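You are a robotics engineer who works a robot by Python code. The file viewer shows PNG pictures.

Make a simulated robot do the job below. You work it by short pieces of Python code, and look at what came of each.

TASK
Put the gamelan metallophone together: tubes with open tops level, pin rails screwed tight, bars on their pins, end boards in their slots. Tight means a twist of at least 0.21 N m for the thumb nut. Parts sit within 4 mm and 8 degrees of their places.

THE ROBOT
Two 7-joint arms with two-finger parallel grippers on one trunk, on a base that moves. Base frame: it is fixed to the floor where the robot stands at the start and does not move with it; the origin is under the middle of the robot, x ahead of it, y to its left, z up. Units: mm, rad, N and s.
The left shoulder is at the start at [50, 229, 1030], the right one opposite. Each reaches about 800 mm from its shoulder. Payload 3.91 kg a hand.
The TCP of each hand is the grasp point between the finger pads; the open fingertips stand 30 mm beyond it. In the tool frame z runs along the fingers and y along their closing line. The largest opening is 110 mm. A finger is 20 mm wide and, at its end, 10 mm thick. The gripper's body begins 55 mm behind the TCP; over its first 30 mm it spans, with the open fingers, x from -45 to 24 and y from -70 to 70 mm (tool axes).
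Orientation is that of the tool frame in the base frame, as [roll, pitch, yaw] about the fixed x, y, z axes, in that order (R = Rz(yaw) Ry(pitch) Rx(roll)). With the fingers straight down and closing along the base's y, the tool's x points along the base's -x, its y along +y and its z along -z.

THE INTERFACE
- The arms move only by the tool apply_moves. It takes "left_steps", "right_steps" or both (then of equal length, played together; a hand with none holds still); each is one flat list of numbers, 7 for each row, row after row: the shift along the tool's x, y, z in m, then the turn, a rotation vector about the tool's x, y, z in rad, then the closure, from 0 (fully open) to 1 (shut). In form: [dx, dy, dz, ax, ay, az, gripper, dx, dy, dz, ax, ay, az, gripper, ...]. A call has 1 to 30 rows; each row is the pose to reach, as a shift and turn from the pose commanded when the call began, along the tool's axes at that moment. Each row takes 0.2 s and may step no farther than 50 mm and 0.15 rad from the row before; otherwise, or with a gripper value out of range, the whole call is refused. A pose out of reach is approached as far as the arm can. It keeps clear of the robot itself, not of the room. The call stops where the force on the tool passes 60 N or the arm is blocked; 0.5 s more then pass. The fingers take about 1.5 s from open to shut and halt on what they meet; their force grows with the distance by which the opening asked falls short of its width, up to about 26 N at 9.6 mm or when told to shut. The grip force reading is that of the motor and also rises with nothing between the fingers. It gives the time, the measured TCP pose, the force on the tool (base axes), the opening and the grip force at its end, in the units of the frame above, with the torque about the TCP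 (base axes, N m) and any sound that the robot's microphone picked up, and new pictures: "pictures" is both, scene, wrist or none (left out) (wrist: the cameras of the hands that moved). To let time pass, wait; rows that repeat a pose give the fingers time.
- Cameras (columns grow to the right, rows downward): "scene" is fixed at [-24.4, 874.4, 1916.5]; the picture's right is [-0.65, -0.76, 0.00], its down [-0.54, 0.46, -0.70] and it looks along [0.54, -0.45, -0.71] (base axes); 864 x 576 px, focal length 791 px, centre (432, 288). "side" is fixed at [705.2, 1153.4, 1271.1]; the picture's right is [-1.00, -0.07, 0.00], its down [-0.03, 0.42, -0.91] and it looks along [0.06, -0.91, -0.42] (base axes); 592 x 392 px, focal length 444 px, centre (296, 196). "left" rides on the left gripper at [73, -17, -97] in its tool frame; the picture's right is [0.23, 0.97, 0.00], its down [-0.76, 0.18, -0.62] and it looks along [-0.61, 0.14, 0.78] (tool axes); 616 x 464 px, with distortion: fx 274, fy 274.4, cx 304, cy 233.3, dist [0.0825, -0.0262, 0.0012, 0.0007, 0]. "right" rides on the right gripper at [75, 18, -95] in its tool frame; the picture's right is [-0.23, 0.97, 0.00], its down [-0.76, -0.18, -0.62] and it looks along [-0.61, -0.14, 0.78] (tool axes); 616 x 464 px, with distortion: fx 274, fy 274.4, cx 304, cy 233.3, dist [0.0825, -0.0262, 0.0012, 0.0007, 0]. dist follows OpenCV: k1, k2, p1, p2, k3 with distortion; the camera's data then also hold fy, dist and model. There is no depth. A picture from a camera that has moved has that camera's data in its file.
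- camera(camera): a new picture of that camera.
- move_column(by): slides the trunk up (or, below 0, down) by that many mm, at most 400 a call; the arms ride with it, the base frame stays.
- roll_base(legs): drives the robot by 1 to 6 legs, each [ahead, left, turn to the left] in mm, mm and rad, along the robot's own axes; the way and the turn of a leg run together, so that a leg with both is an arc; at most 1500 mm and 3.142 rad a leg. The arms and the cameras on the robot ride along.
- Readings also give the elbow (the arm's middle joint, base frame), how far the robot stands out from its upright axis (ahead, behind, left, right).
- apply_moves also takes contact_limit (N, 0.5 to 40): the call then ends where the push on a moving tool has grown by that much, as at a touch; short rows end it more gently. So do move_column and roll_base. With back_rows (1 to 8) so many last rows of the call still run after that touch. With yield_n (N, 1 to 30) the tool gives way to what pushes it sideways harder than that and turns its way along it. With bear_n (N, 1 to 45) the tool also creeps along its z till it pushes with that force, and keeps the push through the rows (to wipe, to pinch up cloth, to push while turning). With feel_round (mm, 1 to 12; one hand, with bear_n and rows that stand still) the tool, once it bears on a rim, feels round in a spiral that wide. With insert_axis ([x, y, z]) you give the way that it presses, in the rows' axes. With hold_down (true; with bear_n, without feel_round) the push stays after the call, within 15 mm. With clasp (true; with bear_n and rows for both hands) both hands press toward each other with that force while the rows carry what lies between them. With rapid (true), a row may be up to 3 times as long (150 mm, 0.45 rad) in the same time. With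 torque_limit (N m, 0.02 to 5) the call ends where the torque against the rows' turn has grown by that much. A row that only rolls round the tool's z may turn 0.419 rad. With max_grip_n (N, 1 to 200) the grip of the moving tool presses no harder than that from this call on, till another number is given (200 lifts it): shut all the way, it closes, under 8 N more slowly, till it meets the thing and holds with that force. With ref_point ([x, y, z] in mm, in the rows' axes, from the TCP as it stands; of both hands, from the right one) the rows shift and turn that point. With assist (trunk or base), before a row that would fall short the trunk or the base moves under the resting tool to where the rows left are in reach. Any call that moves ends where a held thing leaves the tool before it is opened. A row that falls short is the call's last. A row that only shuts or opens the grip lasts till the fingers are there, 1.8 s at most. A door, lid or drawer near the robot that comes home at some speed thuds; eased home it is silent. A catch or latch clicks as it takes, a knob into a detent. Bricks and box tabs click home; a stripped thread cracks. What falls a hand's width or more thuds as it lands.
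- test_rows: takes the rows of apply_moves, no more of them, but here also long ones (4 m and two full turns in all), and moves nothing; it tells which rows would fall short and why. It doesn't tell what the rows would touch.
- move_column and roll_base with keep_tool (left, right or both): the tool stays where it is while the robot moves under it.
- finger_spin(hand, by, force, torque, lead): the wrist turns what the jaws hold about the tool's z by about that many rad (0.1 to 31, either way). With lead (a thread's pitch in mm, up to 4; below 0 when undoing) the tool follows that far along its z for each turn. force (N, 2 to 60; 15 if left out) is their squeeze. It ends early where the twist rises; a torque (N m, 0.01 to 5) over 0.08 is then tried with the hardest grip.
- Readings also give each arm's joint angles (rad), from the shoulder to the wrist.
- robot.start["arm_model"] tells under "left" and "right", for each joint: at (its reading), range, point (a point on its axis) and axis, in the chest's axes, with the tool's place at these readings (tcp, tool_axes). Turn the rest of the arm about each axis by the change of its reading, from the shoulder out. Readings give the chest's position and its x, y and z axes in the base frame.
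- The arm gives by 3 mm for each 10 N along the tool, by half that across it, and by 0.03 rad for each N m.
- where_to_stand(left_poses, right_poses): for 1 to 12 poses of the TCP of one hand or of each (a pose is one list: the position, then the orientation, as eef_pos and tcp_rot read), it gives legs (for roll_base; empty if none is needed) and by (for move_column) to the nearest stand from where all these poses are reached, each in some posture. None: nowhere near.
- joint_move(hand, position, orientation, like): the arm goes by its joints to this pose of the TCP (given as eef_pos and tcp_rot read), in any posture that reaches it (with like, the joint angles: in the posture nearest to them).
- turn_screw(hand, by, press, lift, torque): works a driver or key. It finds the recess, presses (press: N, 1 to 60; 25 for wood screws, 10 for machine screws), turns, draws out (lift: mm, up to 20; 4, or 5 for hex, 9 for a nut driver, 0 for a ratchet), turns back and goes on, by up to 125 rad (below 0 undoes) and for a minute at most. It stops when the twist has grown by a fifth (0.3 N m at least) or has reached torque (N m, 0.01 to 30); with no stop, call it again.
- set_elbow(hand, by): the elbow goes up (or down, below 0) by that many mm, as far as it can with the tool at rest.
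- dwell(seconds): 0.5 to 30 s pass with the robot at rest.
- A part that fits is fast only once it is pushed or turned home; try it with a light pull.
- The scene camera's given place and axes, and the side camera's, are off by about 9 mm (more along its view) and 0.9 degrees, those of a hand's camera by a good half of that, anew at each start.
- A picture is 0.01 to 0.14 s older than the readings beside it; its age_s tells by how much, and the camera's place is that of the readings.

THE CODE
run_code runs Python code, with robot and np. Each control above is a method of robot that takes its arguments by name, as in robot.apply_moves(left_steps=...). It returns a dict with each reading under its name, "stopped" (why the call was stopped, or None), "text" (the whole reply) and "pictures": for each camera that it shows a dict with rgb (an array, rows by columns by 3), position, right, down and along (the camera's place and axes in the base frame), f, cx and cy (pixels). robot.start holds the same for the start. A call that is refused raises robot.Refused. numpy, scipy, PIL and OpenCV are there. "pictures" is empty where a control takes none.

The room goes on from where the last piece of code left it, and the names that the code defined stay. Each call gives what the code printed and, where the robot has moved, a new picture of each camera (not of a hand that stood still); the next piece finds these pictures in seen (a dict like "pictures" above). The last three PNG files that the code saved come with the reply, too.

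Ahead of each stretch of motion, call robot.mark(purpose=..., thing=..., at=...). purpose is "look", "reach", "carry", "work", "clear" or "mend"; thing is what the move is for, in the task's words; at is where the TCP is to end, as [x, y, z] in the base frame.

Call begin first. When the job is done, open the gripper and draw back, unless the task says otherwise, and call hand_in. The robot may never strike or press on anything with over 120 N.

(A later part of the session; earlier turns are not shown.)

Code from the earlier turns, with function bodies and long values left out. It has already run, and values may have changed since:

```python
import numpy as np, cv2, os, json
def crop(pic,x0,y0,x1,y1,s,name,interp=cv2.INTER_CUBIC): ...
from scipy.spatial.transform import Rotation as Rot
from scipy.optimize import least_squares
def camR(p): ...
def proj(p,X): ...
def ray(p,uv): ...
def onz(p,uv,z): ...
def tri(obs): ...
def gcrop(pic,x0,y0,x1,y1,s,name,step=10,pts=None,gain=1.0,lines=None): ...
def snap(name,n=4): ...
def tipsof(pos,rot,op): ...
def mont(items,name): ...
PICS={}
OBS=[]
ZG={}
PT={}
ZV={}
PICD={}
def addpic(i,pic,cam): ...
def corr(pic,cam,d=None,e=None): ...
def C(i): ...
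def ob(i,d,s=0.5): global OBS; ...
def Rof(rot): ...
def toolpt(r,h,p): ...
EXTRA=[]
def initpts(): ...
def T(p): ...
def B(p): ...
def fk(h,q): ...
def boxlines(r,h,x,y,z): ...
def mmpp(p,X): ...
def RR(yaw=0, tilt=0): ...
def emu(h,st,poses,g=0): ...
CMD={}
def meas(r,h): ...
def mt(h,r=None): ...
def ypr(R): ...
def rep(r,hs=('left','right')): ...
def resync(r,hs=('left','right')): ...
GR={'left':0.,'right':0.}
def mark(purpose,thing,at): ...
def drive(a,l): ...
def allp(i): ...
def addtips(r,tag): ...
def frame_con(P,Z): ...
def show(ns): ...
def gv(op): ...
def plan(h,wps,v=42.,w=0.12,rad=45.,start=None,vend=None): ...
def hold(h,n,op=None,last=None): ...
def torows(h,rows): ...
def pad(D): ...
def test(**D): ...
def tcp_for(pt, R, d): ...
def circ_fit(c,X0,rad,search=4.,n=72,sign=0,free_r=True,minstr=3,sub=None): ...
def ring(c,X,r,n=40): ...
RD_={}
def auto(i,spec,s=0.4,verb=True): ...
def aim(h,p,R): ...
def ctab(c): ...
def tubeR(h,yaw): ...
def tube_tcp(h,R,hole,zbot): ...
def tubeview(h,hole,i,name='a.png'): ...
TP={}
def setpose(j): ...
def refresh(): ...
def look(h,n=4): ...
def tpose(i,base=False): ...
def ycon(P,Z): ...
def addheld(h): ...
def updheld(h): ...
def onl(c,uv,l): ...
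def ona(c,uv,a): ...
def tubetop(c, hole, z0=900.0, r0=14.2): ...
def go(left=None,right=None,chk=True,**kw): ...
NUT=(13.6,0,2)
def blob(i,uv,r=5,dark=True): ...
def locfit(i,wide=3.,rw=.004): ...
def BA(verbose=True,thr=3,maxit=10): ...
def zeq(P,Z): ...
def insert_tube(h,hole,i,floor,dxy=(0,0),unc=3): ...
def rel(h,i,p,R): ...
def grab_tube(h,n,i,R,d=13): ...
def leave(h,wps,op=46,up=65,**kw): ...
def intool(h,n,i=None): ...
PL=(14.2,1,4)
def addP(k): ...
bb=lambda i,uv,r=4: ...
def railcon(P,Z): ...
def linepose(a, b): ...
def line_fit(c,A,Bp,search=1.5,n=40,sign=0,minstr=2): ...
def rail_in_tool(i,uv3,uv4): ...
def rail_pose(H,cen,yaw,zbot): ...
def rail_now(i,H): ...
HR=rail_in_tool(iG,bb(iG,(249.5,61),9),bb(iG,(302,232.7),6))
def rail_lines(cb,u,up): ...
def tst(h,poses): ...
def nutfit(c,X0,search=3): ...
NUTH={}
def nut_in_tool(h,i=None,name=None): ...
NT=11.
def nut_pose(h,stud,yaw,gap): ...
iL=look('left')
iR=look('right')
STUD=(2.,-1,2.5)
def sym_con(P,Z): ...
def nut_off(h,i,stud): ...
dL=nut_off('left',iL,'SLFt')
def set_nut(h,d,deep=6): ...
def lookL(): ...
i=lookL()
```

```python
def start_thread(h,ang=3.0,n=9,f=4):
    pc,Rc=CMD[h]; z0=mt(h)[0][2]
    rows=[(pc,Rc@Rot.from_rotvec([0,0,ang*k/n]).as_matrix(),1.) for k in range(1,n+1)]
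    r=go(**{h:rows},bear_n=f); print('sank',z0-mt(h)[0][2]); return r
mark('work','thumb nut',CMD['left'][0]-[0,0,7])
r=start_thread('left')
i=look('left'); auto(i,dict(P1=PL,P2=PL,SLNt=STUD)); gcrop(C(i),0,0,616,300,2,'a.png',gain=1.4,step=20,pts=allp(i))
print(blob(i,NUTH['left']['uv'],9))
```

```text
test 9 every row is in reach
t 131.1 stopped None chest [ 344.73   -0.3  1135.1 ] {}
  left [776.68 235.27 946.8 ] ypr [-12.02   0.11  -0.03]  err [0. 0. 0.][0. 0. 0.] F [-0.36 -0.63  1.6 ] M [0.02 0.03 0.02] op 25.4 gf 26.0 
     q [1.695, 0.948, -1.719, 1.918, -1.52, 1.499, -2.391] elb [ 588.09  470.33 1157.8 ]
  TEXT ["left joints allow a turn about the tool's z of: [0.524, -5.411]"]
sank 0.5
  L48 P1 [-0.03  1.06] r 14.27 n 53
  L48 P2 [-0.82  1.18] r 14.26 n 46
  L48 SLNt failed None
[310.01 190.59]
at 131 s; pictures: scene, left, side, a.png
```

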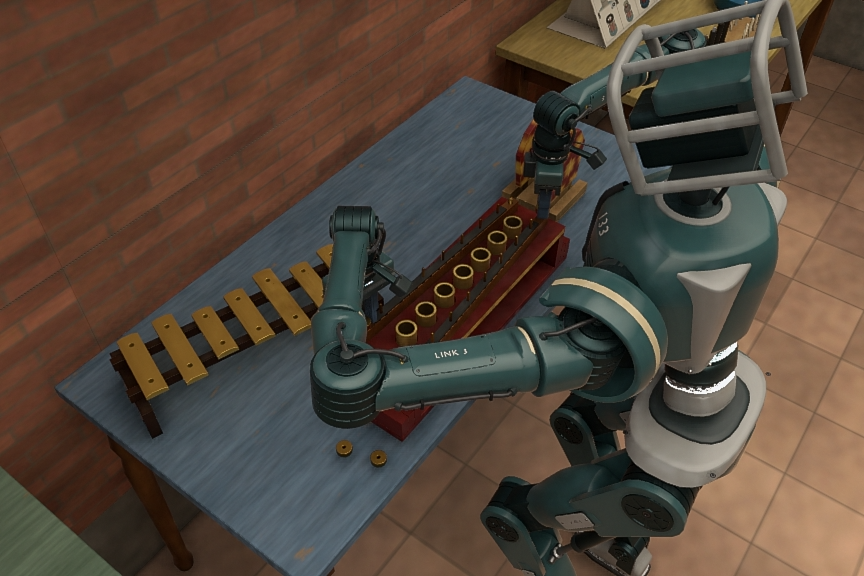

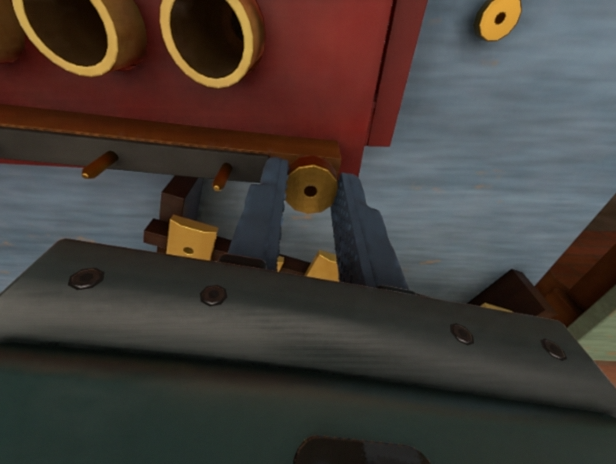

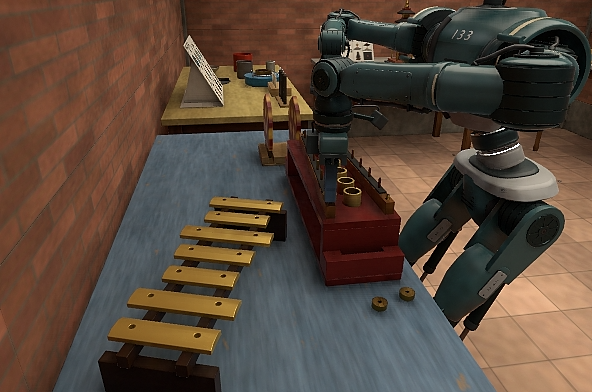

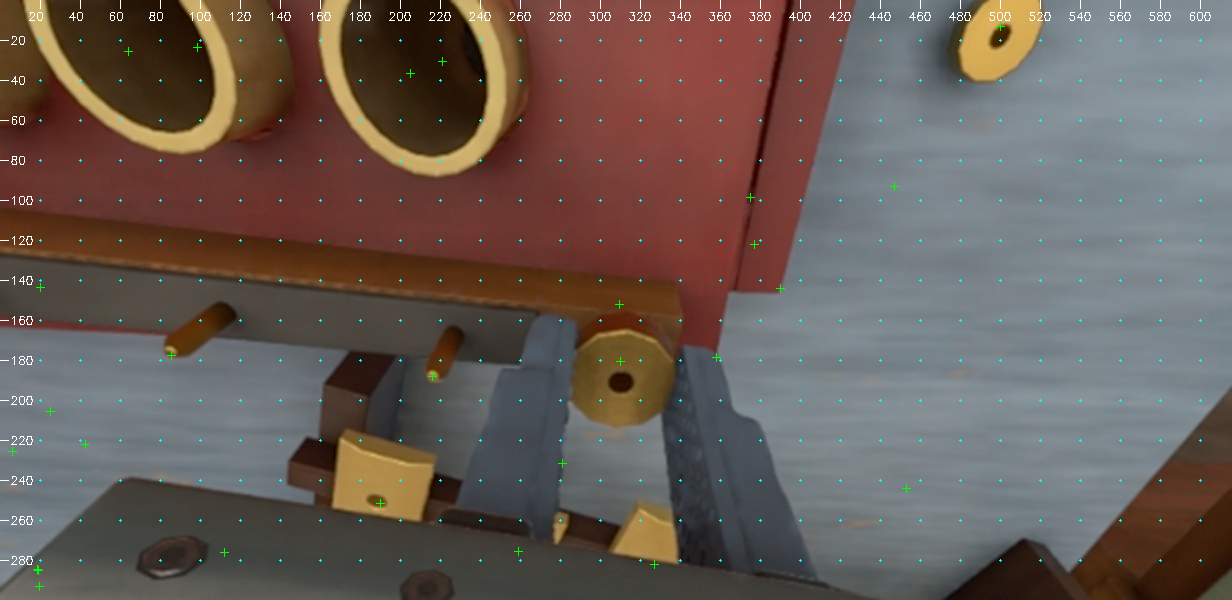

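```python
pc,Rc=CMD['left']; z0=mt('left')[0][2]
r=go(left=[(pc+[0,0,z],Rc,1.) for z in (.8,1.6,2.4,3.0,3.0,3.0)],contact_limit=4)
print(mt('left')[0][2]-z0)
```

```text
test 6 every row is in reach
t 132.4 stopped None chest [ 345.07   -0.18 1135.1 ] {}
  left [776.68 235.27 946.8 ] ypr [-11.73   0.11  -0.03]  err [ 0.  0. -3.][0.   0.   0.29] F [-0.02 -0.51 -1.8 ] M [-0.01  0.02 -0.03] op 25.4 gf 25.7 
     q [1.695, 0.948, -1.719, 1.918, -1.518, 1.499, -2.386] elb [ 588.09  470.33 1157.8 ]
  TEXT ["left joints allow a turn about the tool's z of: [0.524, -5.411]"]
0.0
at 132 s; pictures: scene, side
```

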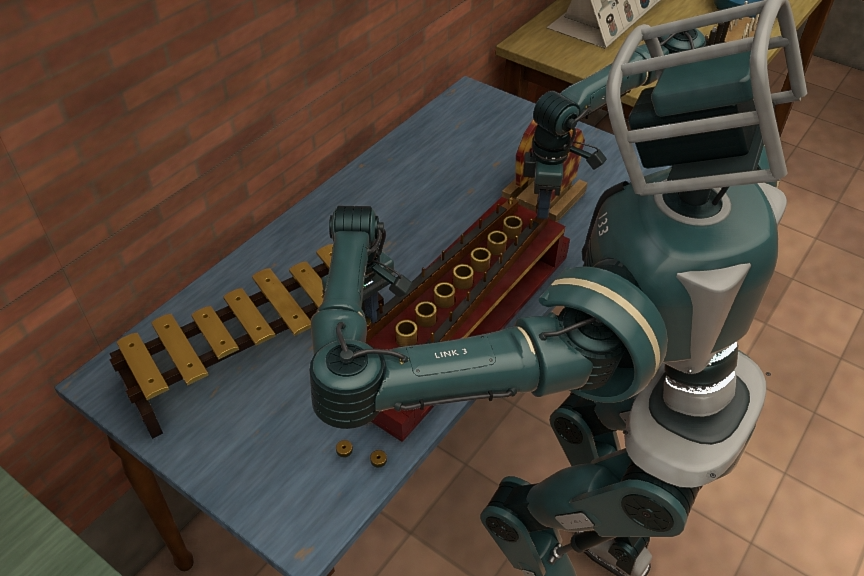

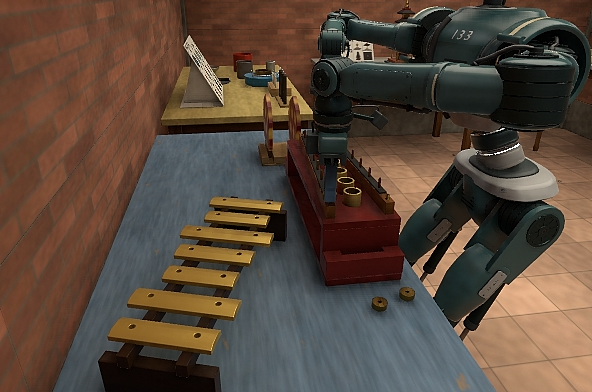

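```python
def spin(h,by,lead,torque=.3,force=15):
    r=robot.finger_spin(hand=h,by=float(by),lead=float(lead),torque=torque,force=force); resync(r,[h]); GR[h]=gv(r[h+'_opening']); rep(r,[h])
    print('  TEXT',[l for l in r['text'].split('\n') if not l.startswith(('left_','right_','time_s','trunk travel','robot x','stands out','chest '))]); return r
def nut_height(h,stud,name='a.png'):
    i=look(h); c=C(i); p,R=tpose(i); best=None
    for z in (916,920,924):
        X=PT[stud].copy(); X[2]=z; f=circ_fit(c,X,13.65,sign=0,search=2.5,sub=lambda u:abs(u@R[:,1])<.97)
        if f and (best is None or f['n']>best['n']): best=f
    o=c['position']; X=T(o+(best['X']-o)*13.65/best['r']); d=T(best['X']-o); t=(T(PT[stud]-o)[:2]@d[:2])/(d[:2]@d[:2])
    print('nut top by radius',X,'by place',T(o)+t*d,'n',best['n'],'tips z',p[2]-30)
    gcrop(c,220,110,400,240,5,name,gain=1.4,step=0,lines=[ring(c,best['X'],best['r'])]); return i
r=spin('left',15,1.0)
i=nut_height('left','SLFt')
```

```text
t 187.1 stopped None chest [ 344.86   -0.23 1135.1 ] {}
  left [778.1  235.64 945.3 ] ypr [28.32  0.23  0.61]  err [0. 0. 0.][0. 0. 0.] F [-0.15  0.24 -0.2 ] M [-0.03  0.02  0.  ] op 40.4 gf 0.1 
     q [1.262, 0.908, -1.185, 1.915, -1.709, 1.773, -1.695] elb [ 592.71  461.71 1078.2 ]
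  TEXT ['fingers rolled: 14.992', 'strokes: 6']
nut top by radius [777.01 235.39 922.47] by place [776.77 235.15 923.04] n 59 tips z 915.4779995461108
at 187 s; pictures: scene, left, side, a.png
```

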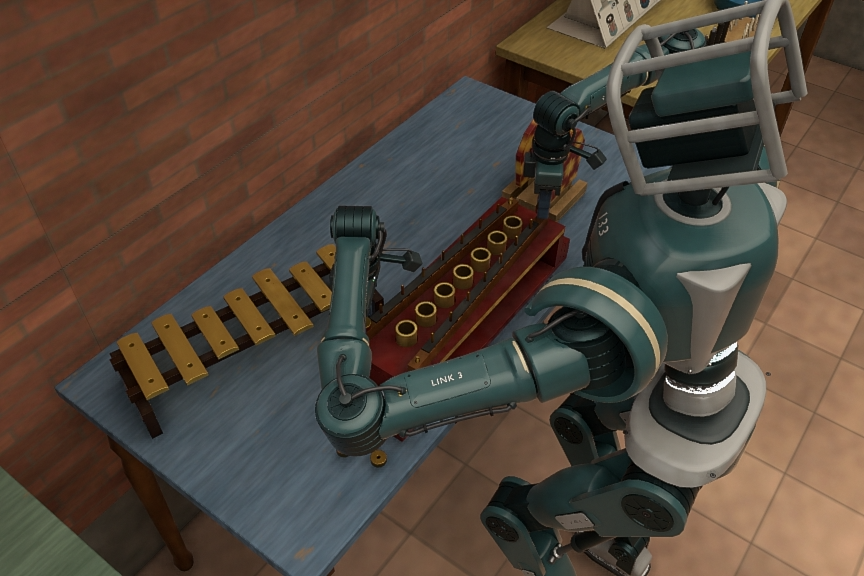

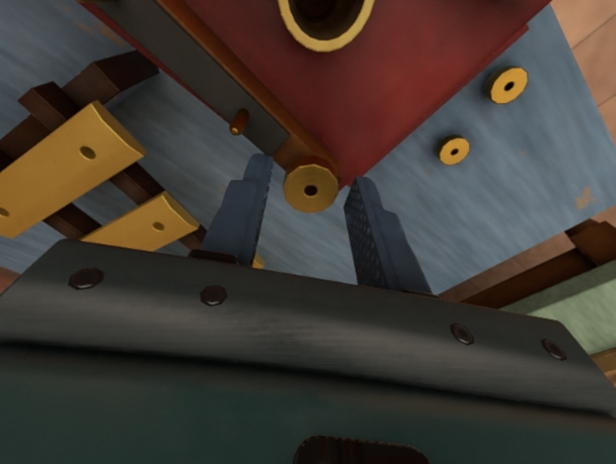

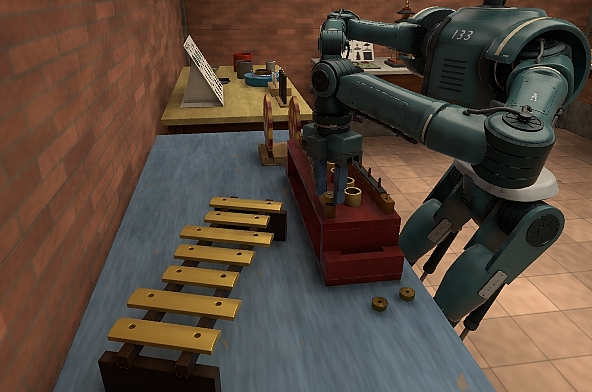

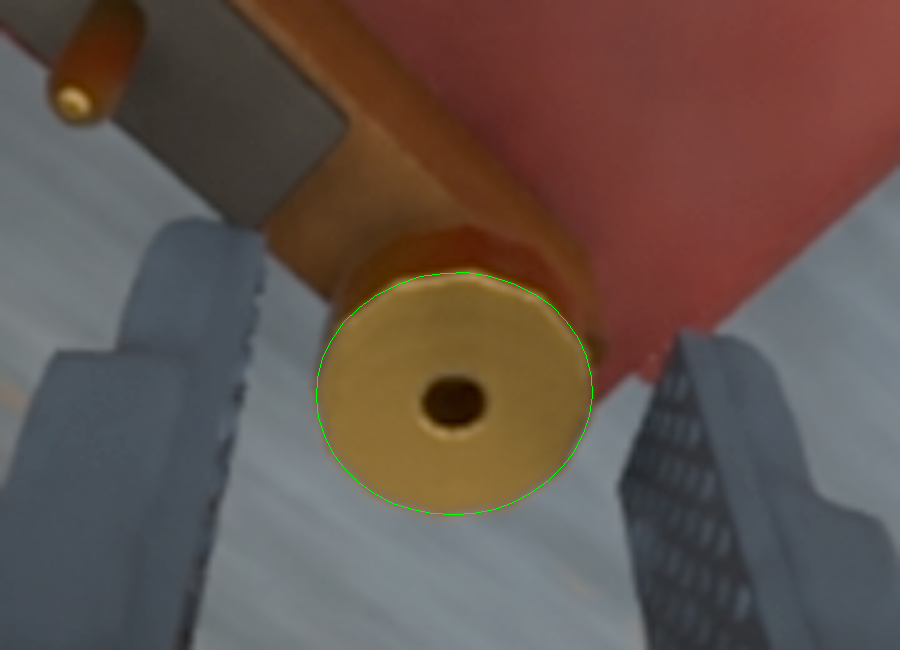

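```python
import time
t0=time.time()
r=spin('left',31,0.8)
print('wall',time.time()-t0)
i=nut_height('left','SLFt')
```

```text
t 250.1 stopped None chest [ 344.86   -0.23 1135.1 ] {}
  left [777.33 235.01 943.6 ] ypr [-21.2   -0.06   0.72]  err [0. 0. 0.][0. 0. 0.] F [-0.27  0.58  0.1 ] M [-0.01  0.    0.03] op 40.5 gf 0.0 
     q [1.227, 0.899, -1.147, 1.916, -1.731, 1.789, -2.562] elb [ 591.57  461.68 1075.4 ]
  TEXT ['fingers rolled: 16.581', 'strokes: 6']
wall 40.16444540023804
nut top by radius [776.94 235.77 921.21] by place [776.71 235.79 921.61] n 57 tips z 913.8583819527147
at 250 s; pictures: scene, left, side, a.png
```

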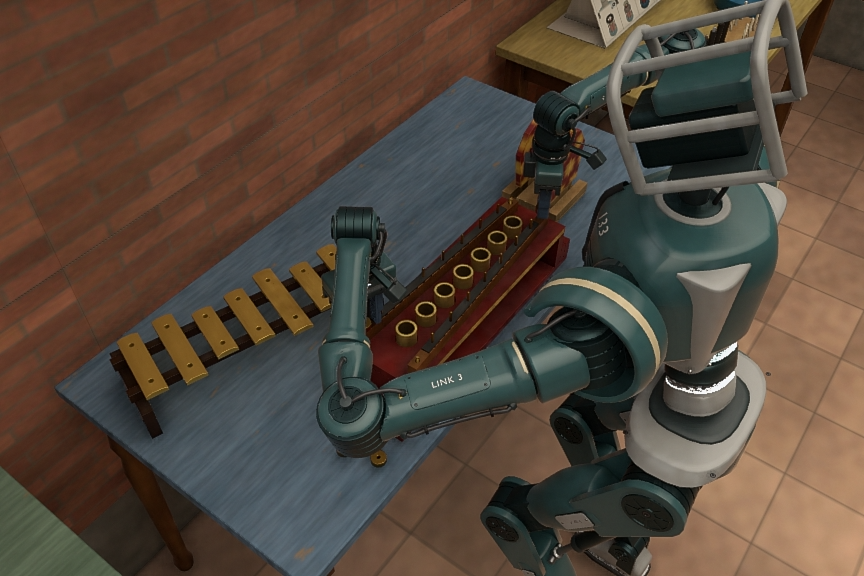

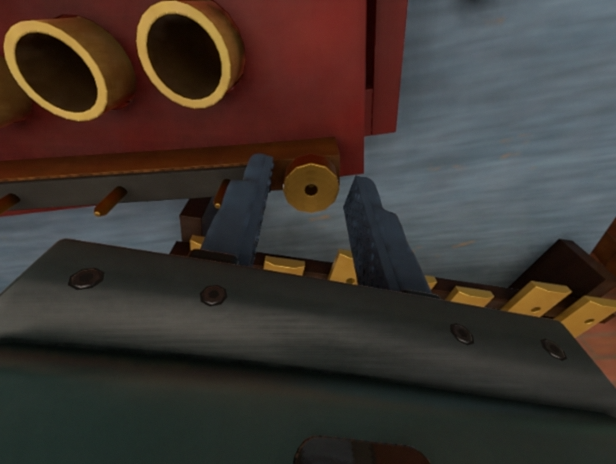

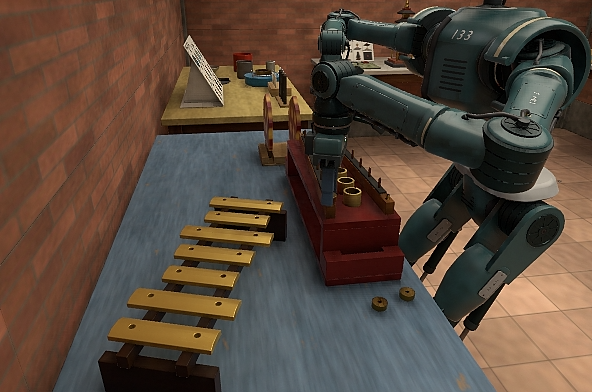

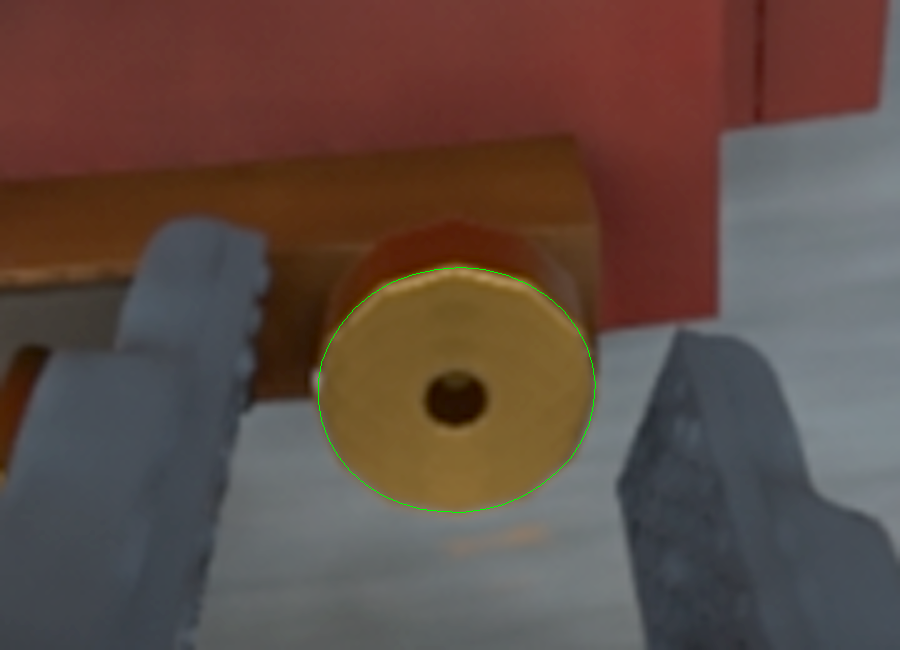

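```python
def handmask(i):
    pic,h=PICS[i]; c=C(i); p,R=tpose(i,True); o=RD_[i][h+'_opening']/2; m=np.zeros(pic['rgb'].shape[:2],np.uint8)
    for s in(-1,1):
        for (y0,y1,z0,z1) in((o-1,o+11,6,31),(o-1,o+17,-50,9)):
            P=[p+R@np.array([x,s*y,z]) for x in(-11,11) for y in(y0,y1) for z in(z0,z1)]
            cv2.fillConvexPoly(m,cv2.convexHull(proj(c,P).astype(np.int32)),1)
    body=dict(left=[(0,295),(60,237),(575,317),(616,365),(616,464),(0,464)],right=[(0,368),(45,312),(582,229),(616,255),(616,464),(0,464)])[h]
    cv2.fillPoly(m,[np.array(body,np.int32)],1); return m
def pinpos(n):
    if n in PT: return PT[n]
    s,k=n[0],int(n[1]); ks=np.array([j for j in range(1,8) if f'{s}{j}' in PT]); X=np.array([PT[f'{s}{j}'] for j in ks]); kk=ks-ks.mean()
    return X.mean(0)+(k-ks.mean())*(kk@(X-X.mean(0))/(kk@kk))
GONE=set(['N1','N4'])
def loc(h,i=None,verb=False,skip=(),dopins=True):
    i=i or look(h); m=handmask(i); PICD[i]=np.zeros(6)
    def vis(X,mg=6):
        c=C(i)
        if (X-c['position'])@c['along']<40: return None
        d=ray(c,proj(c,X))[0]; v=(X-c['position']); 
        if d@v/np.linalg.norm(v)<.9999: return None
        u,v=proj(c,X)[0]
        if not(mg<u<616-mg and mg<v<464-mg) or m[int(v)-mg:int(v)+mg+1,int(u)-mg:int(u)+mg+1].any(): return None
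        return np.array([u,v])
    for ps in range(2):
        global OBS; OBS=[o for o in OBS if o[0]!=i]; c=C(i)
        for n,(rad,sg) in {**{f'P{k}':(14.2,1) for k in range(1,8)},**{f'N{k}':(13.5,0) for k in range(1,5)}}.items():
            if n in GONE or n in skip or n not in PT or vis(PT[n],1) is None: continue
            f=circ_fit(c,PT[n],rad,sign=sg,search=3.5 if ps==0 else 2)
            if f and f['n']>=42 and abs(f['r']-rad)<.45: ob(i,{n:f['uv']},.4)
        im=PICS[i][0]['rgb'].astype(float)
        for n in [f'{s}{k}' for s in 'FQ' for k in range(1,8)] if dopins else []:
            if n in skip or n in GONE: continue
            X=pinpos(n); uv=vis(X)
            if uv is None: continue
            k=1/mmpp(c,X); w=int(max(3,(2.5 if ps==0 else 1.5)*k)); u0,v0=int(round(uv[0])),int(round(uv[1]))
            G=cv2.GaussianBlur(im[...,0]+im[...,1]-im[...,2],(0,0),max(.8,.5*k))[max(v0-w,0):v0+w+1,max(u0-w,0):u0+w+1]
            a,b=np.unravel_index(G.argmax(),G.shape)
            if G.max()<1.35*np.median(G) or a in(0,G.shape[0]-1) or b in(0,G.shape[1]-1): continue
            uv2=bb(i,(max(u0-w,0)+b,max(v0-w,0)+a),int(max(3,2.0*k)))
            if n not in PT: PT[n]=X
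            ob(i,{n:uv2},.6)
        oo=[o for o in OBS if o[0]==i]
        if not oo: print('no landmarks'); return i
        pic=PICS[i][0]; X=np.array([PT[o[1]] for o in oo]); U=np.array([o[2] for o in oo]); s=np.array([o[3] for o in oo])[:,None]
        f=lambda d:np.r_[((proj(corr(pic,h,e=d),X)-U)/s).ravel(),d[:3]/1.2,d[3:]/.002]
        so=least_squares(f,np.zeros(6),loss='soft_l1',f_scale=1.5,x_scale=[1,1,1,.003,.003,.003]); PICD[i]=so.x
    E=proj(C(i),X)-U
    for o,e in zip(oo,E):
        if np.linalg.norm(e)>2.5: ob(i,{o[1]:None})
    print(i,'corr',tpose(i)[0]-T(TP[i][0]),{o[1]:round(float(np.linalg.norm(e)),1) for o,e in zip(oo,E)}); return i
def nut_height(h,stud,name='a.png',i=None):
    i=loc(h,i); c=C(i); p,R=tpose(i); best=None
    for z in (915,918,921,924):
        X=PT[stud].copy(); X[2]=z; f=circ_fit(c,X,13.65,sign=0,search=1.8,sub=lambda u:abs(u@R[:,1])<.97)
        if f and (best is None or f['n']>best['n']): best=f
    o=c['position']; X=T(o+(best['X']-o)*13.65/best['r']); d=T(best['X']-o); t=(T(PT[stud]-o)[:2]@d[:2])/(d[:2]@d[:2])
    zp=(T(o)+t*d)[2]; print('nut top by radius',X,'by place',T(o)+t*d,'n',best['n'],'tips z',round(p[2]-30,1),'tcp-stud',p[:2]-T(PT[stud])[:2])
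    if name: gcrop(c,220,110,400,240,5,name,gain=1.4,step=0,lines=[ring(c,best['X'],best['r'])])
    return (2*zp+X[2])/3,p[2]-30
for j in('L47','L48','L49','L50'): nut_height('left','SLFt',None,j)
r=spin('left',31,0.8)
print(nut_height('left','SLFt'))
```

```text
L47 corr [ 0.26  0.09 -0.45] {'P2': 0.0, 'P3': 0.1, 'N2': 0.1, 'N3': 0.1, 'F1': 0.2, 'F2': 0.0}
nut top by radius [774.21 235.36 920.41] by place [776.66 235.16 924.59] n 58 tips z 917.5 tcp-stud [ 0.04 -0.05]
L48 corr [-0.37  0.01  0.12] {'P1': 0.5, 'P2': 0.2, 'N2': 0.2, 'F1': 0.3, 'F2': 1.4}
nut top by radius [777.21 235.19 923.93] by place [776.67 235.16 924.86] n 50 tips z 917.3 tcp-stud [ 0.4  -0.01]
L49 corr [ 0.07 -0.21  0.09] {'N2': 0.2, 'N3': 0.1, 'F1': 0.1}
nut top by radius [777.08 235.17 922.55] by place [776.91 235.01 922.94] n 59 tips z 915.6 tcp-stud [ 0.85 -0.22]
L50 corr [-0.1  -0.82 -1.14] {'P1': 0.1, 'P2': 0.5, 'F2': 1.9}
nut top by radius [776.84 234.93 920.04] by place [776.64 234.95 920.38] n 57 tips z 912.7 tcp-stud [ 1.03 -1.09]
t 313.5 stopped None chest [ 344.86   -0.23 1135.1 ] {}
  left [777.82 234.48 942.5 ] ypr [-21.14  -0.34   0.89]  err [0. 0. 0.][0. 0. 0.] F [ 0.49 -0.53  0.1 ] M [-0.03  0.01  0.04] op 42.1 gf 0.0 
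     q [1.222, 0.895, -1.141, 1.918, -1.735, 1.799, -2.557] elb [ 590.08  462.75 1071.3 ]
  TEXT ['fingers rolled: 15.708', 'strokes: 6']
L51 corr [-1.2   0.25 -0.05] {'P1': 0.1, 'P2': 0.3, 'F2': 1.6}
nut top by radius [776.89 235.03 920.03] by place [776.65 235.05 920.45] n 56 tips z 912.6 tcp-stud [ 0.06 -0.68]
(np.float64(920.3133136660475), np.float64(912.5603688789714))
at 314 s; pictures: scene, side, a.png
```

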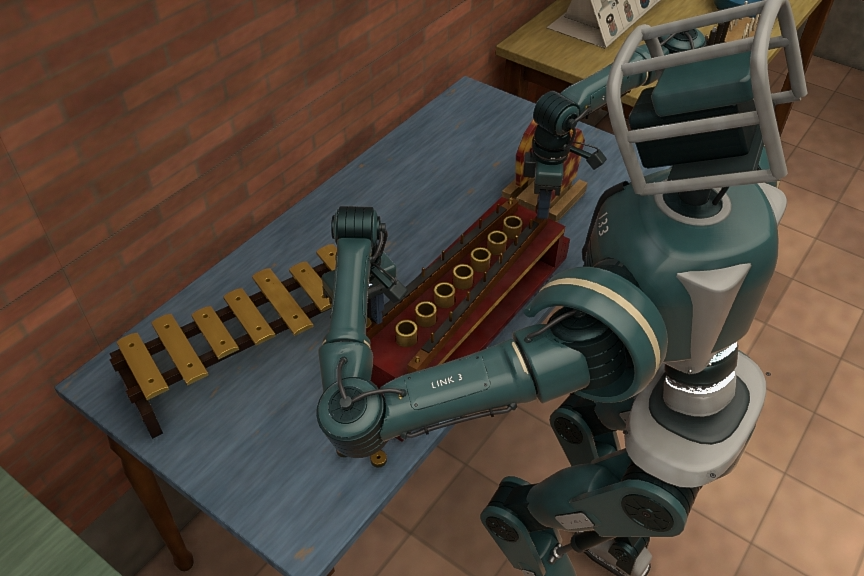

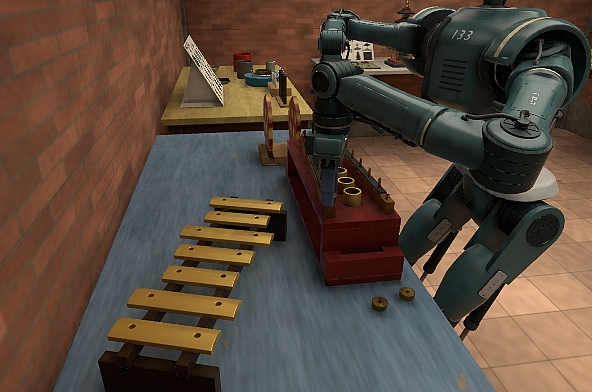

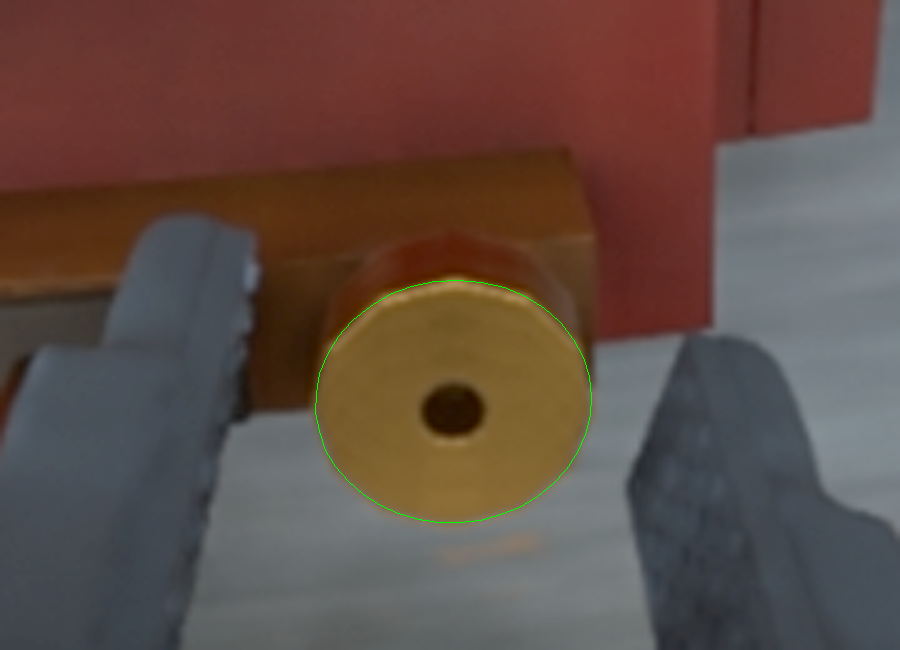

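```python
print(r['text'])
d3=snap('side',6); sd=corr(d3,'side'); X=PT['SLFt']
mont([(sd,315,180,345,215,18,dict(gain=1.8,step=5)),(sd,315,180,345,215,18,dict(gain=1.8,step=5,pts=proj(sd,[np.r_[X[:2],z] for z in(905,910,915,920)])))],'a.png')
mont([(C(j),270,140,350,225,5,dict(gain=1.6,step=0)) for j in('L49','L50','L51')],'b.png')
c=C('L51'); print('rail top corner',[T(onz(c,(338.5,157),z)) for z in(903,905,907)],'bottom',T(onz(c,(333.5,139.5),ZV['top'])))
for uv in[(310,155.5),(298,158.5),(322,159)]: print([round(float(np.linalg.norm((onz(c,uv,z)-X)[:2])),1) for z in (905,907,909,911)])
```

```text
time_s: 313.5
left_eef_pos: [701.7, 409.4, 942.5]
left_tcp_rot: [3.126, -0.006, 3.008]
left_ft_force: [0.6, -0.4, 0.1]
left_mean force: [0.04, 0.01, -0.28]
left_torque: [-0.03, 0.0, 0.04]
left_opening: 42.1
left_gripper_force: 0.0
left_joint angles: [1.222, 0.895, -1.141, 1.918, -1.735, 1.799, -2.557]
left_elbow: [465.9, 587.6, 1071.3]
right_eef_pos: [705.5, -22.6, 952.6]
right_tcp_rot: [-3.137, -0.003, -2.385]
right_ft_force: [-0.6, -0.7, -1.0]
right_mean force: [0.08, 0.04, -0.69]
right_torque: [0.0, -0.01, -0.01]
right_opening: 26.4
right_gripper_force: 25.8
right_joint angles: [1.7, 0.965, -1.684, 2.288, -1.52, 1.52, -2.34]
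right_elbow: [683.8, -322.6, 1159.4]
trunk travel left (down, up): [-356.0, 147.0]
robot x, y, heading: [333.4, 81.4, 0.241]
stands out: [481.0, 295.0, 530.0, 533.0]
chest position: [335.4, 80.2, 1135.1]
chest axes: [[0.9715, 0.237, 0.0], [-0.237, 0.9715, 0.0], [0.0, 0.0, 1.0]]
fingers rolled: 15.708
strokes: 6
rail top corner [array([768.75, 251.25, 903.  ]), array([767.85, 251.09, 905.  ]), array([766.95, 250.93, 907.  ])] bottom [768.47 250.84 878.96]
[11.8, 12.6, 13.5, 14.3]
[12.0, 12.7, 13.5, 14.2]
[11.6, 12.3, 13.0, 13.7]
at 314 s; pictures: a.png, b.png
```

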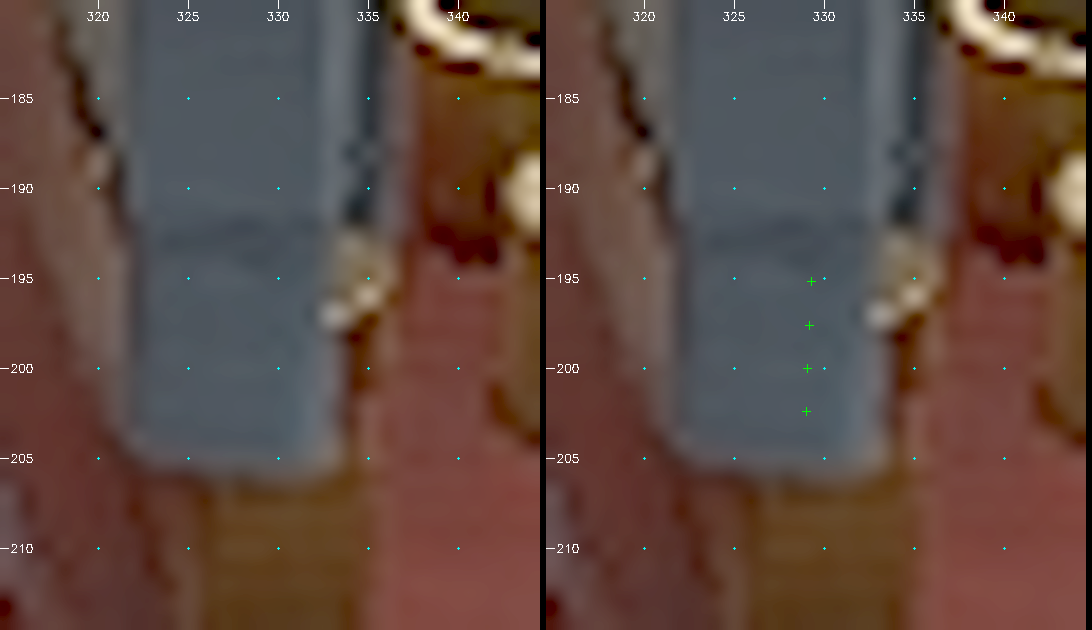

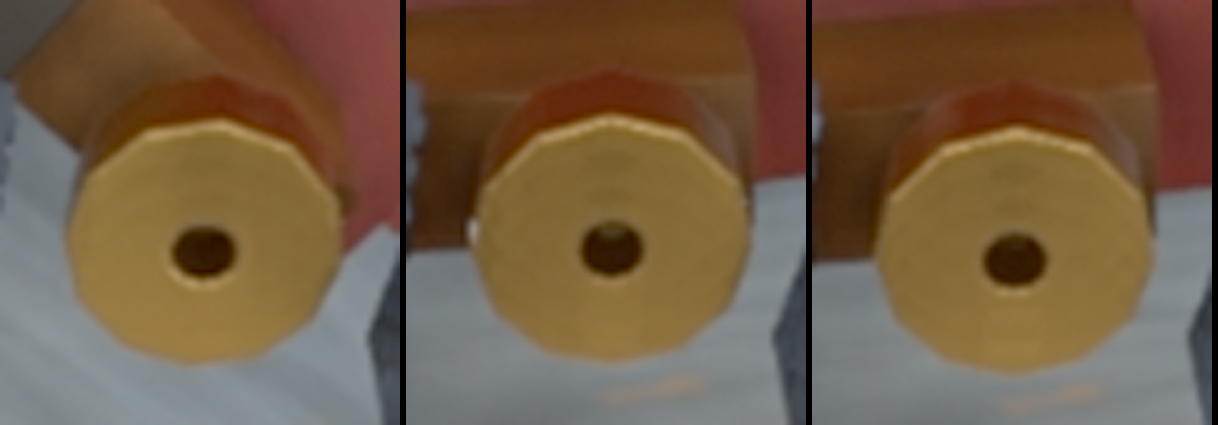

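```python
pc,Rc=CMD['left']; y=ypr(Rc)[0]
r=go(left=[(pc+[0,.5,0],RR(y),GR['left']),(pc+[0,.5,0],RR(y),1.)])
pc,Rc=CMD['left']
r=go(left=[(pc,Rc@Rot.from_rotvec([0,0,.04*k]).as_matrix(),1.) for k in range(1,10)],torque_limit=.25)
print(nut_height('left','SLFt'))
```

```text
test 2 every row is in reach
t 314.4 stopped None chest [ 344.73   -0.3  1135.2 ] {}
  left [778.02 234.84 942.6 ] ypr [-21.03  -0.11  -0.03]  err [ 0.19 -0.13  0.1 ][0.01 0.12 0.11] F [ 0.98 -0.65  1.5 ] M [-0.06  0.09  0.  ] op 27.0 gf 25.8 
     q [1.216, 0.904, -1.133, 1.916, -1.726, 1.787, -2.564] elb [ 587.73  460.64 1070.6 ]
  TEXT ["left joints allow a turn about the tool's z of: [0.349, -5.585]"]
test 9 every row is in reach
t 317.0 stopped None chest [ 344.86   -0.23 1135.1 ] {}
  left [777.92 234.87 942.3 ] ypr [-42.11  -0.06  -0.02]  err [ 0.09 -0.11 -0.2 ][ 0.02  0.06 -0.34] F [0.  0.  0.7] M [-0.01  0.   -0.13] op 25.4 gf 26.2 
     q [1.227, 0.906, -1.148, 1.916, -1.721, 1.78, -2.93] elb [ 591.38  461.31 1074.1 ]
  TEXT ["left joints allow a turn about the tool's z of: [0.0, -5.934]"]
L52 corr [-0.26 -0.78 -0.24] {'P1': 0.5, 'P2': 0.1, 'P3': 0.5}
nut top by radius [777.48 234.63 919.89] by place [776.58 235.09 921.62] n 52 tips z 912.4 tcp-stud [ 0.53 -0.57]
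(np.float64(921.0443205590423), np.float64(912.3804597339497))
at 317 s; pictures: scene, left, side, a.png
```

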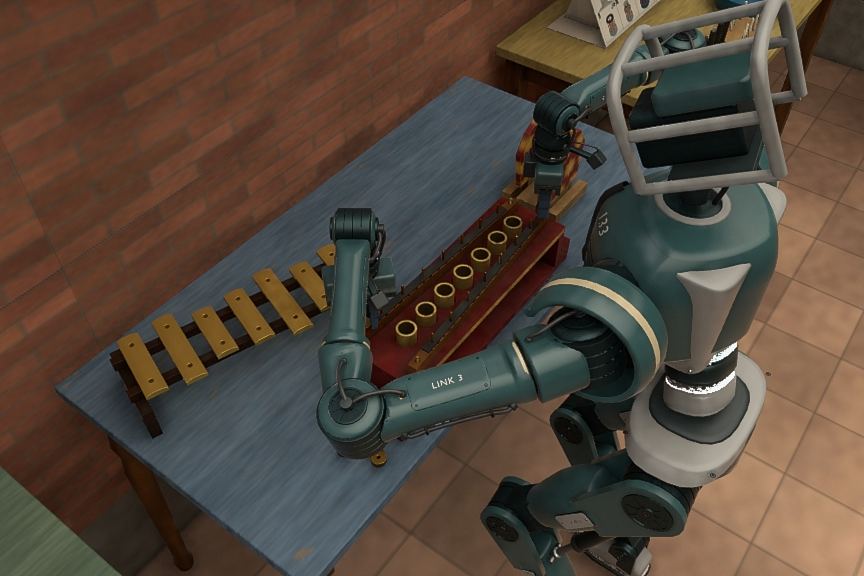

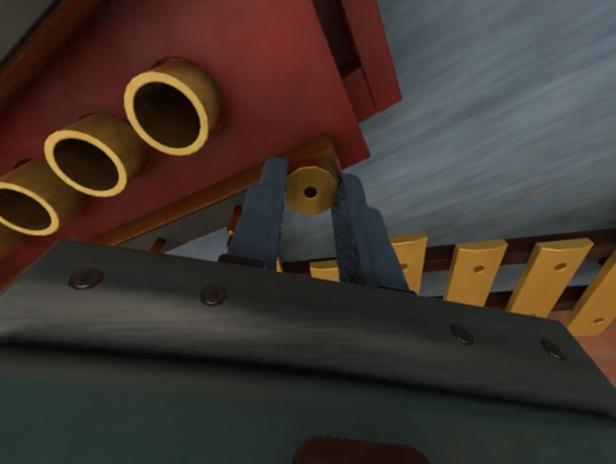

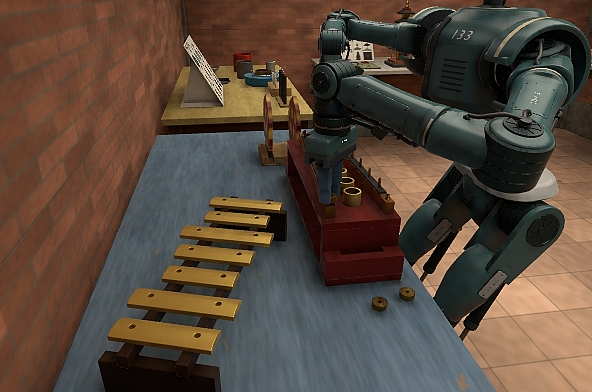

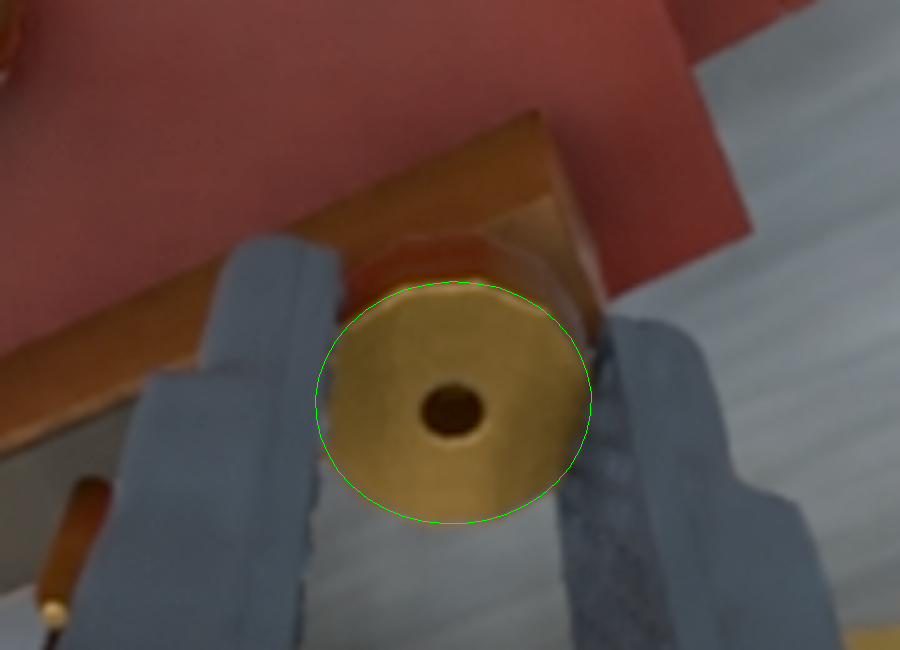

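```python
q=robot.dwell(seconds=1.0); rep(q,['left']); print(q['left_mean force'],q['left_torque'],[k for k in q if k not in r])
def facet(i,z=None,stud='SLFt'):
    c=C(i); p,R=tpose(i); X=PT[stud].copy(); X[2]=z or p[2]-22
    f=circ_fit(c,X,13.65,sign=0,search=1.8,n=180); Q=T(f['Q'])[:,:2]-T(f['X'])[:2]; a=np.arctan2(Q[:,1],Q[:,0]); rr=np.linalg.norm(Q,axis=1)-f['r']; m=np.abs(rr)<.5
    s=(rr[m]*np.exp(12j*a[m])).mean(); ph=np.degrees(np.angle(s))/12
    print(i,'vertex azimuth %.1f (amp %.2f), relative to fingers %.1f'%(ph%30,2*abs(s),(ph-ypr(R)[0]+15)%30-15),'yaw',round(ypr(R)[0],1),'op',RD_[i][PICS[i][1]+'_opening'])
for j in('L45','L47','L48','L49','L50','L51','L52'): facet(j)
```

```text
t 318.0 stopped None chest [ 344.86   -0.23 1135.1 ] {}
  left [777.92 234.87 942.3 ] ypr [-42.    -0.17   0.15]  err [ 0.09 -0.11 -0.2 ][ 0.23  0.03 -0.23] F [ 0.04  0.61 -0.4 ] M [-0.08  0.07 -0.15] op 25.4 gf 26.2 
     q [1.227, 0.906, -1.148, 1.916, -1.721, 1.78, -2.929] elb [ 591.38  461.31 1074.1 ]
[-0.08, 0.03, 0.13] [-0.09, 0.05, -0.15] ['left_mean force', 'right_mean force']
L45 vertex azimuth 17.2 (amp 0.19), relative to fingers 7.3 yaw 159.8 op 25.4
L47 vertex azimuth 17.2 (amp 0.19), relative to fingers 6.9 yaw 160.3 op 25.4
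L48 vertex azimuth 26.4 (amp 0.17), relative to fingers 7.7 yaw -11.3 op 25.4
L49 vertex azimuth 5.0 (amp 0.17), relative to fingers 6.7 yaw 28.3 op 40.4
L50 vertex azimuth 23.4 (amp 0.17), relative to fingers 14.6 yaw -21.2 op 40.5
L51 vertex azimuth 21.9 (amp 0.17), relative to fingers 13.0 yaw -21.0 op 42.1
L52 vertex azimuth 21.2 (amp 0.19), relative to fingers 3.0 yaw -41.8 op 25.4
at 318 s; pictures: scene, side
```

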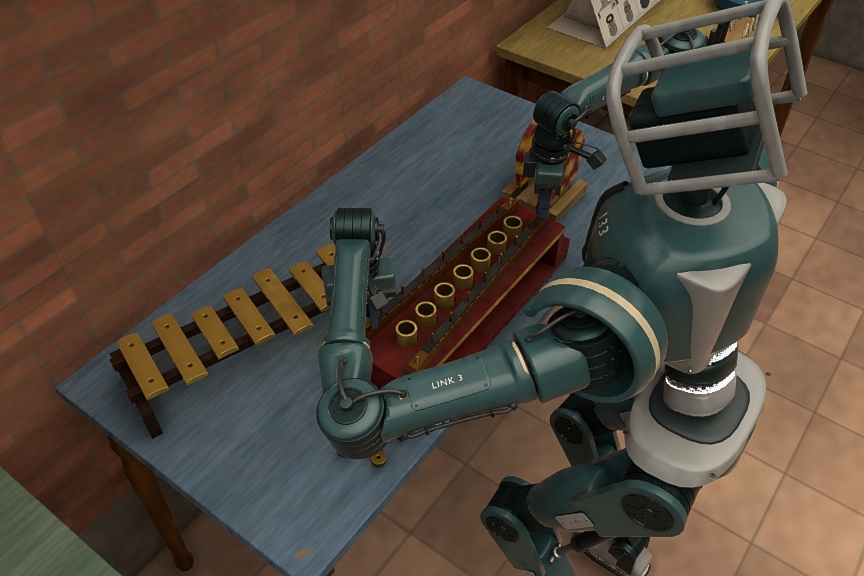

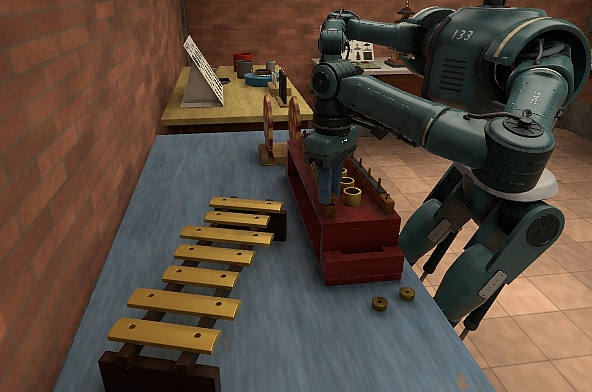

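```python
i='L52'; p,R=tpose(i); pc,Rc=CMD['left']; pc=pc+np.r_[T(PT['SLFt'])[:2]-p[:2],0]
o=hold('left',1,37)
rows=o+[(pc,RR(y),gv(37)) for y in np.linspace(-42,126,9)[1:]]+[(pc-[0,0,3],RR(126),gv(37)),(pc-[0,0,5.5],RR(126),gv(37)),(pc-[0,0,5.5],RR(126),1.)]
r=go(left=rows)
pc,Rc=CMD['left']
r=go(left=[(pc,Rc@Rot.from_rotvec([0,0,.015*k]).as_matrix(),1.) for k in range(1,6)],torque_limit=.3)
print(nut_height('left','SLFt')); facet(list(RD_)[-1],920)
```

```text
test 12 every row is in reach
t 321.2 stopped None chest [ 345.36   -0.25 1135.5 ] {}
  left [776.63 235.07 937.6 ] ypr [126.18  -0.    -0.02]  err [-0.66 -0.47  0.6 ][ 0.01 -0.02  0.18] F [ 0.23 -0.77 -0.3 ] M [ 0.03 -0.03  0.04] op 26.0 gf 26.1 
     q [1.155, 0.894, -1.077, 1.918, -1.761, 1.806, -0.005] elb [ 588.98  458.59 1060.7 ]
  TEXT ["left joints allow a turn about the tool's z of: [2.967, -2.967]"]
test 5 every row is in reach
t 322.1 stopped stopped in row 3 (left hand): the torque grew by the amount asked; the commanded pose is now the measured one chest [ 345.36   -0.25 1135.4 ] {}
  left [776.61 234.98 937.5 ] ypr [125.72   0.06   0.15]  err [-0.69 -0.57  0.5 ][-0.04  0.15 -0.28] F [ 0.05 -0.63  0.5 ] M [-0.01  0.02  0.02] op 26.0 gf 26.2 
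     q [1.155, 0.894, -1.079, 1.918, -1.761, 1.806, -0.01] elb [ 588.98  458.59 1060.7 ]
  TEXT ["left joints allow a turn about the tool's z of: [2.967, -2.967]"]
L53 corr [ 0.21  0.28 -0.43] {'P1': 0.0, 'P2': 0.1, 'N3': 0.1, 'F1': 0.1, 'F2': 0.1}
nut top by radius [774.9  236.5  916.85] by place [776.58 235.15 920.37] n 60 tips z 907.4 tcp-stud [-0.24  0.52]
(np.float64(919.1994596114073), np.float64(907.3857218015766))
L53 vertex azimuth 22.7 (amp 0.13), relative to fingers -13.0 yaw 125.7 op 26.0
at 322 s; pictures: scene, left, side, a.png
```

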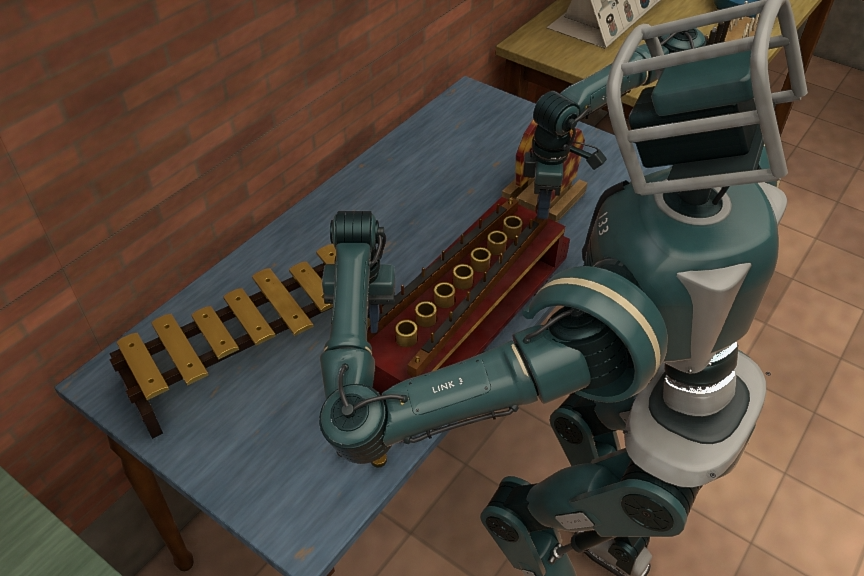

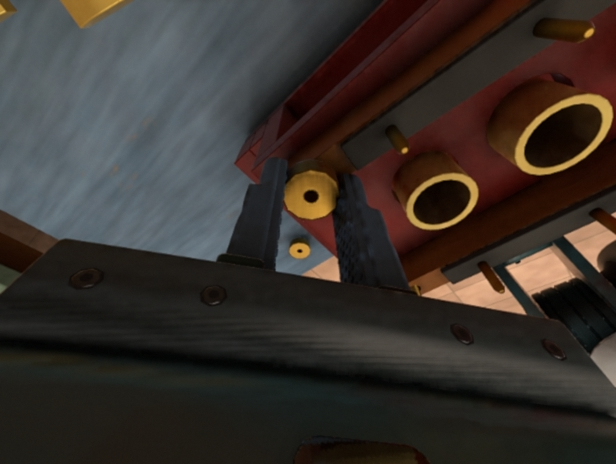

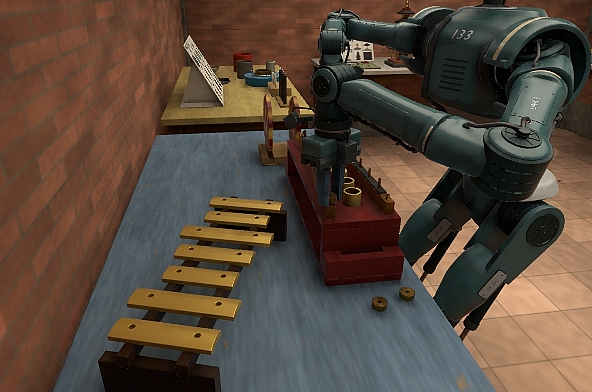

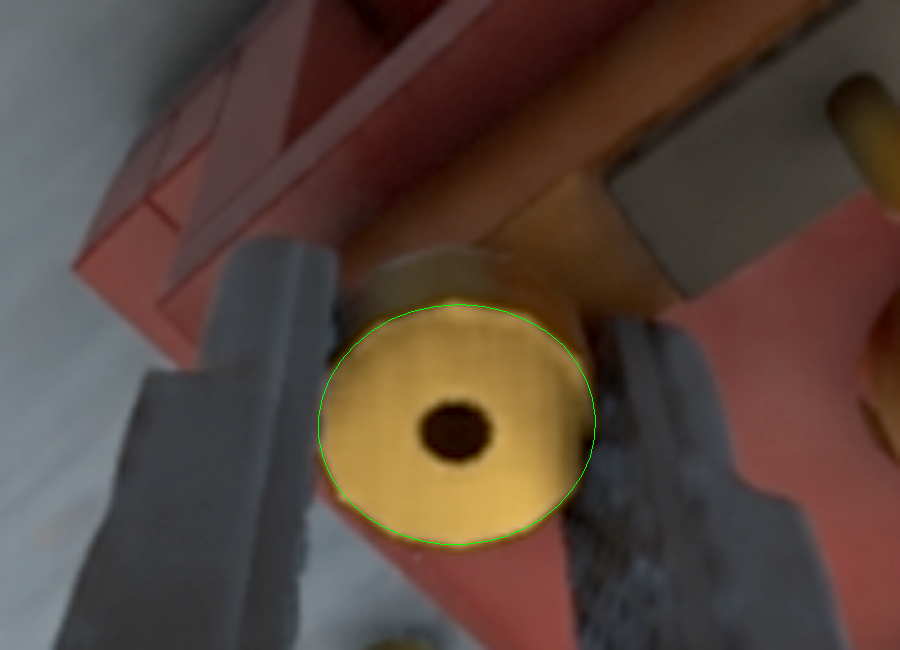

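```python
resync(r,['left'])
def twist(h,a,n=3,lim=.5):
    pc,Rc=CMD[h]
    r=go(**{h:[(pc,Rc@Rot.from_rotvec([0,0,a*min(k,n)/n]).as_matrix(),1.) for k in range(1,n+3)]},torque_limit=lim)
    if r['stopped']: resync(r,[h])
    return r
r=twist('left',.012)
```

```text
test 5 every row is in reach
t 323.6 stopped None chest [ 345.36   -0.25 1135.5 ] {}
  left [776.61 234.98 937.5 ] ypr [125.49  -0.06   0.02]  err [0. 0. 0.][-0.02 -0.17  0.46] F [ 0.06 -1.04 -0.4 ] M [ 0.08 -0.1   0.24] op 26.0 gf 26.0 
     q [1.155, 0.894, -1.079, 1.918, -1.761, 1.806, -0.014] elb [ 588.98  458.59 1060.7 ]
  TEXT ["left joints allow a turn about the tool's z of: [2.967, -2.967]"]
at 324 s; pictures: scene, side
```

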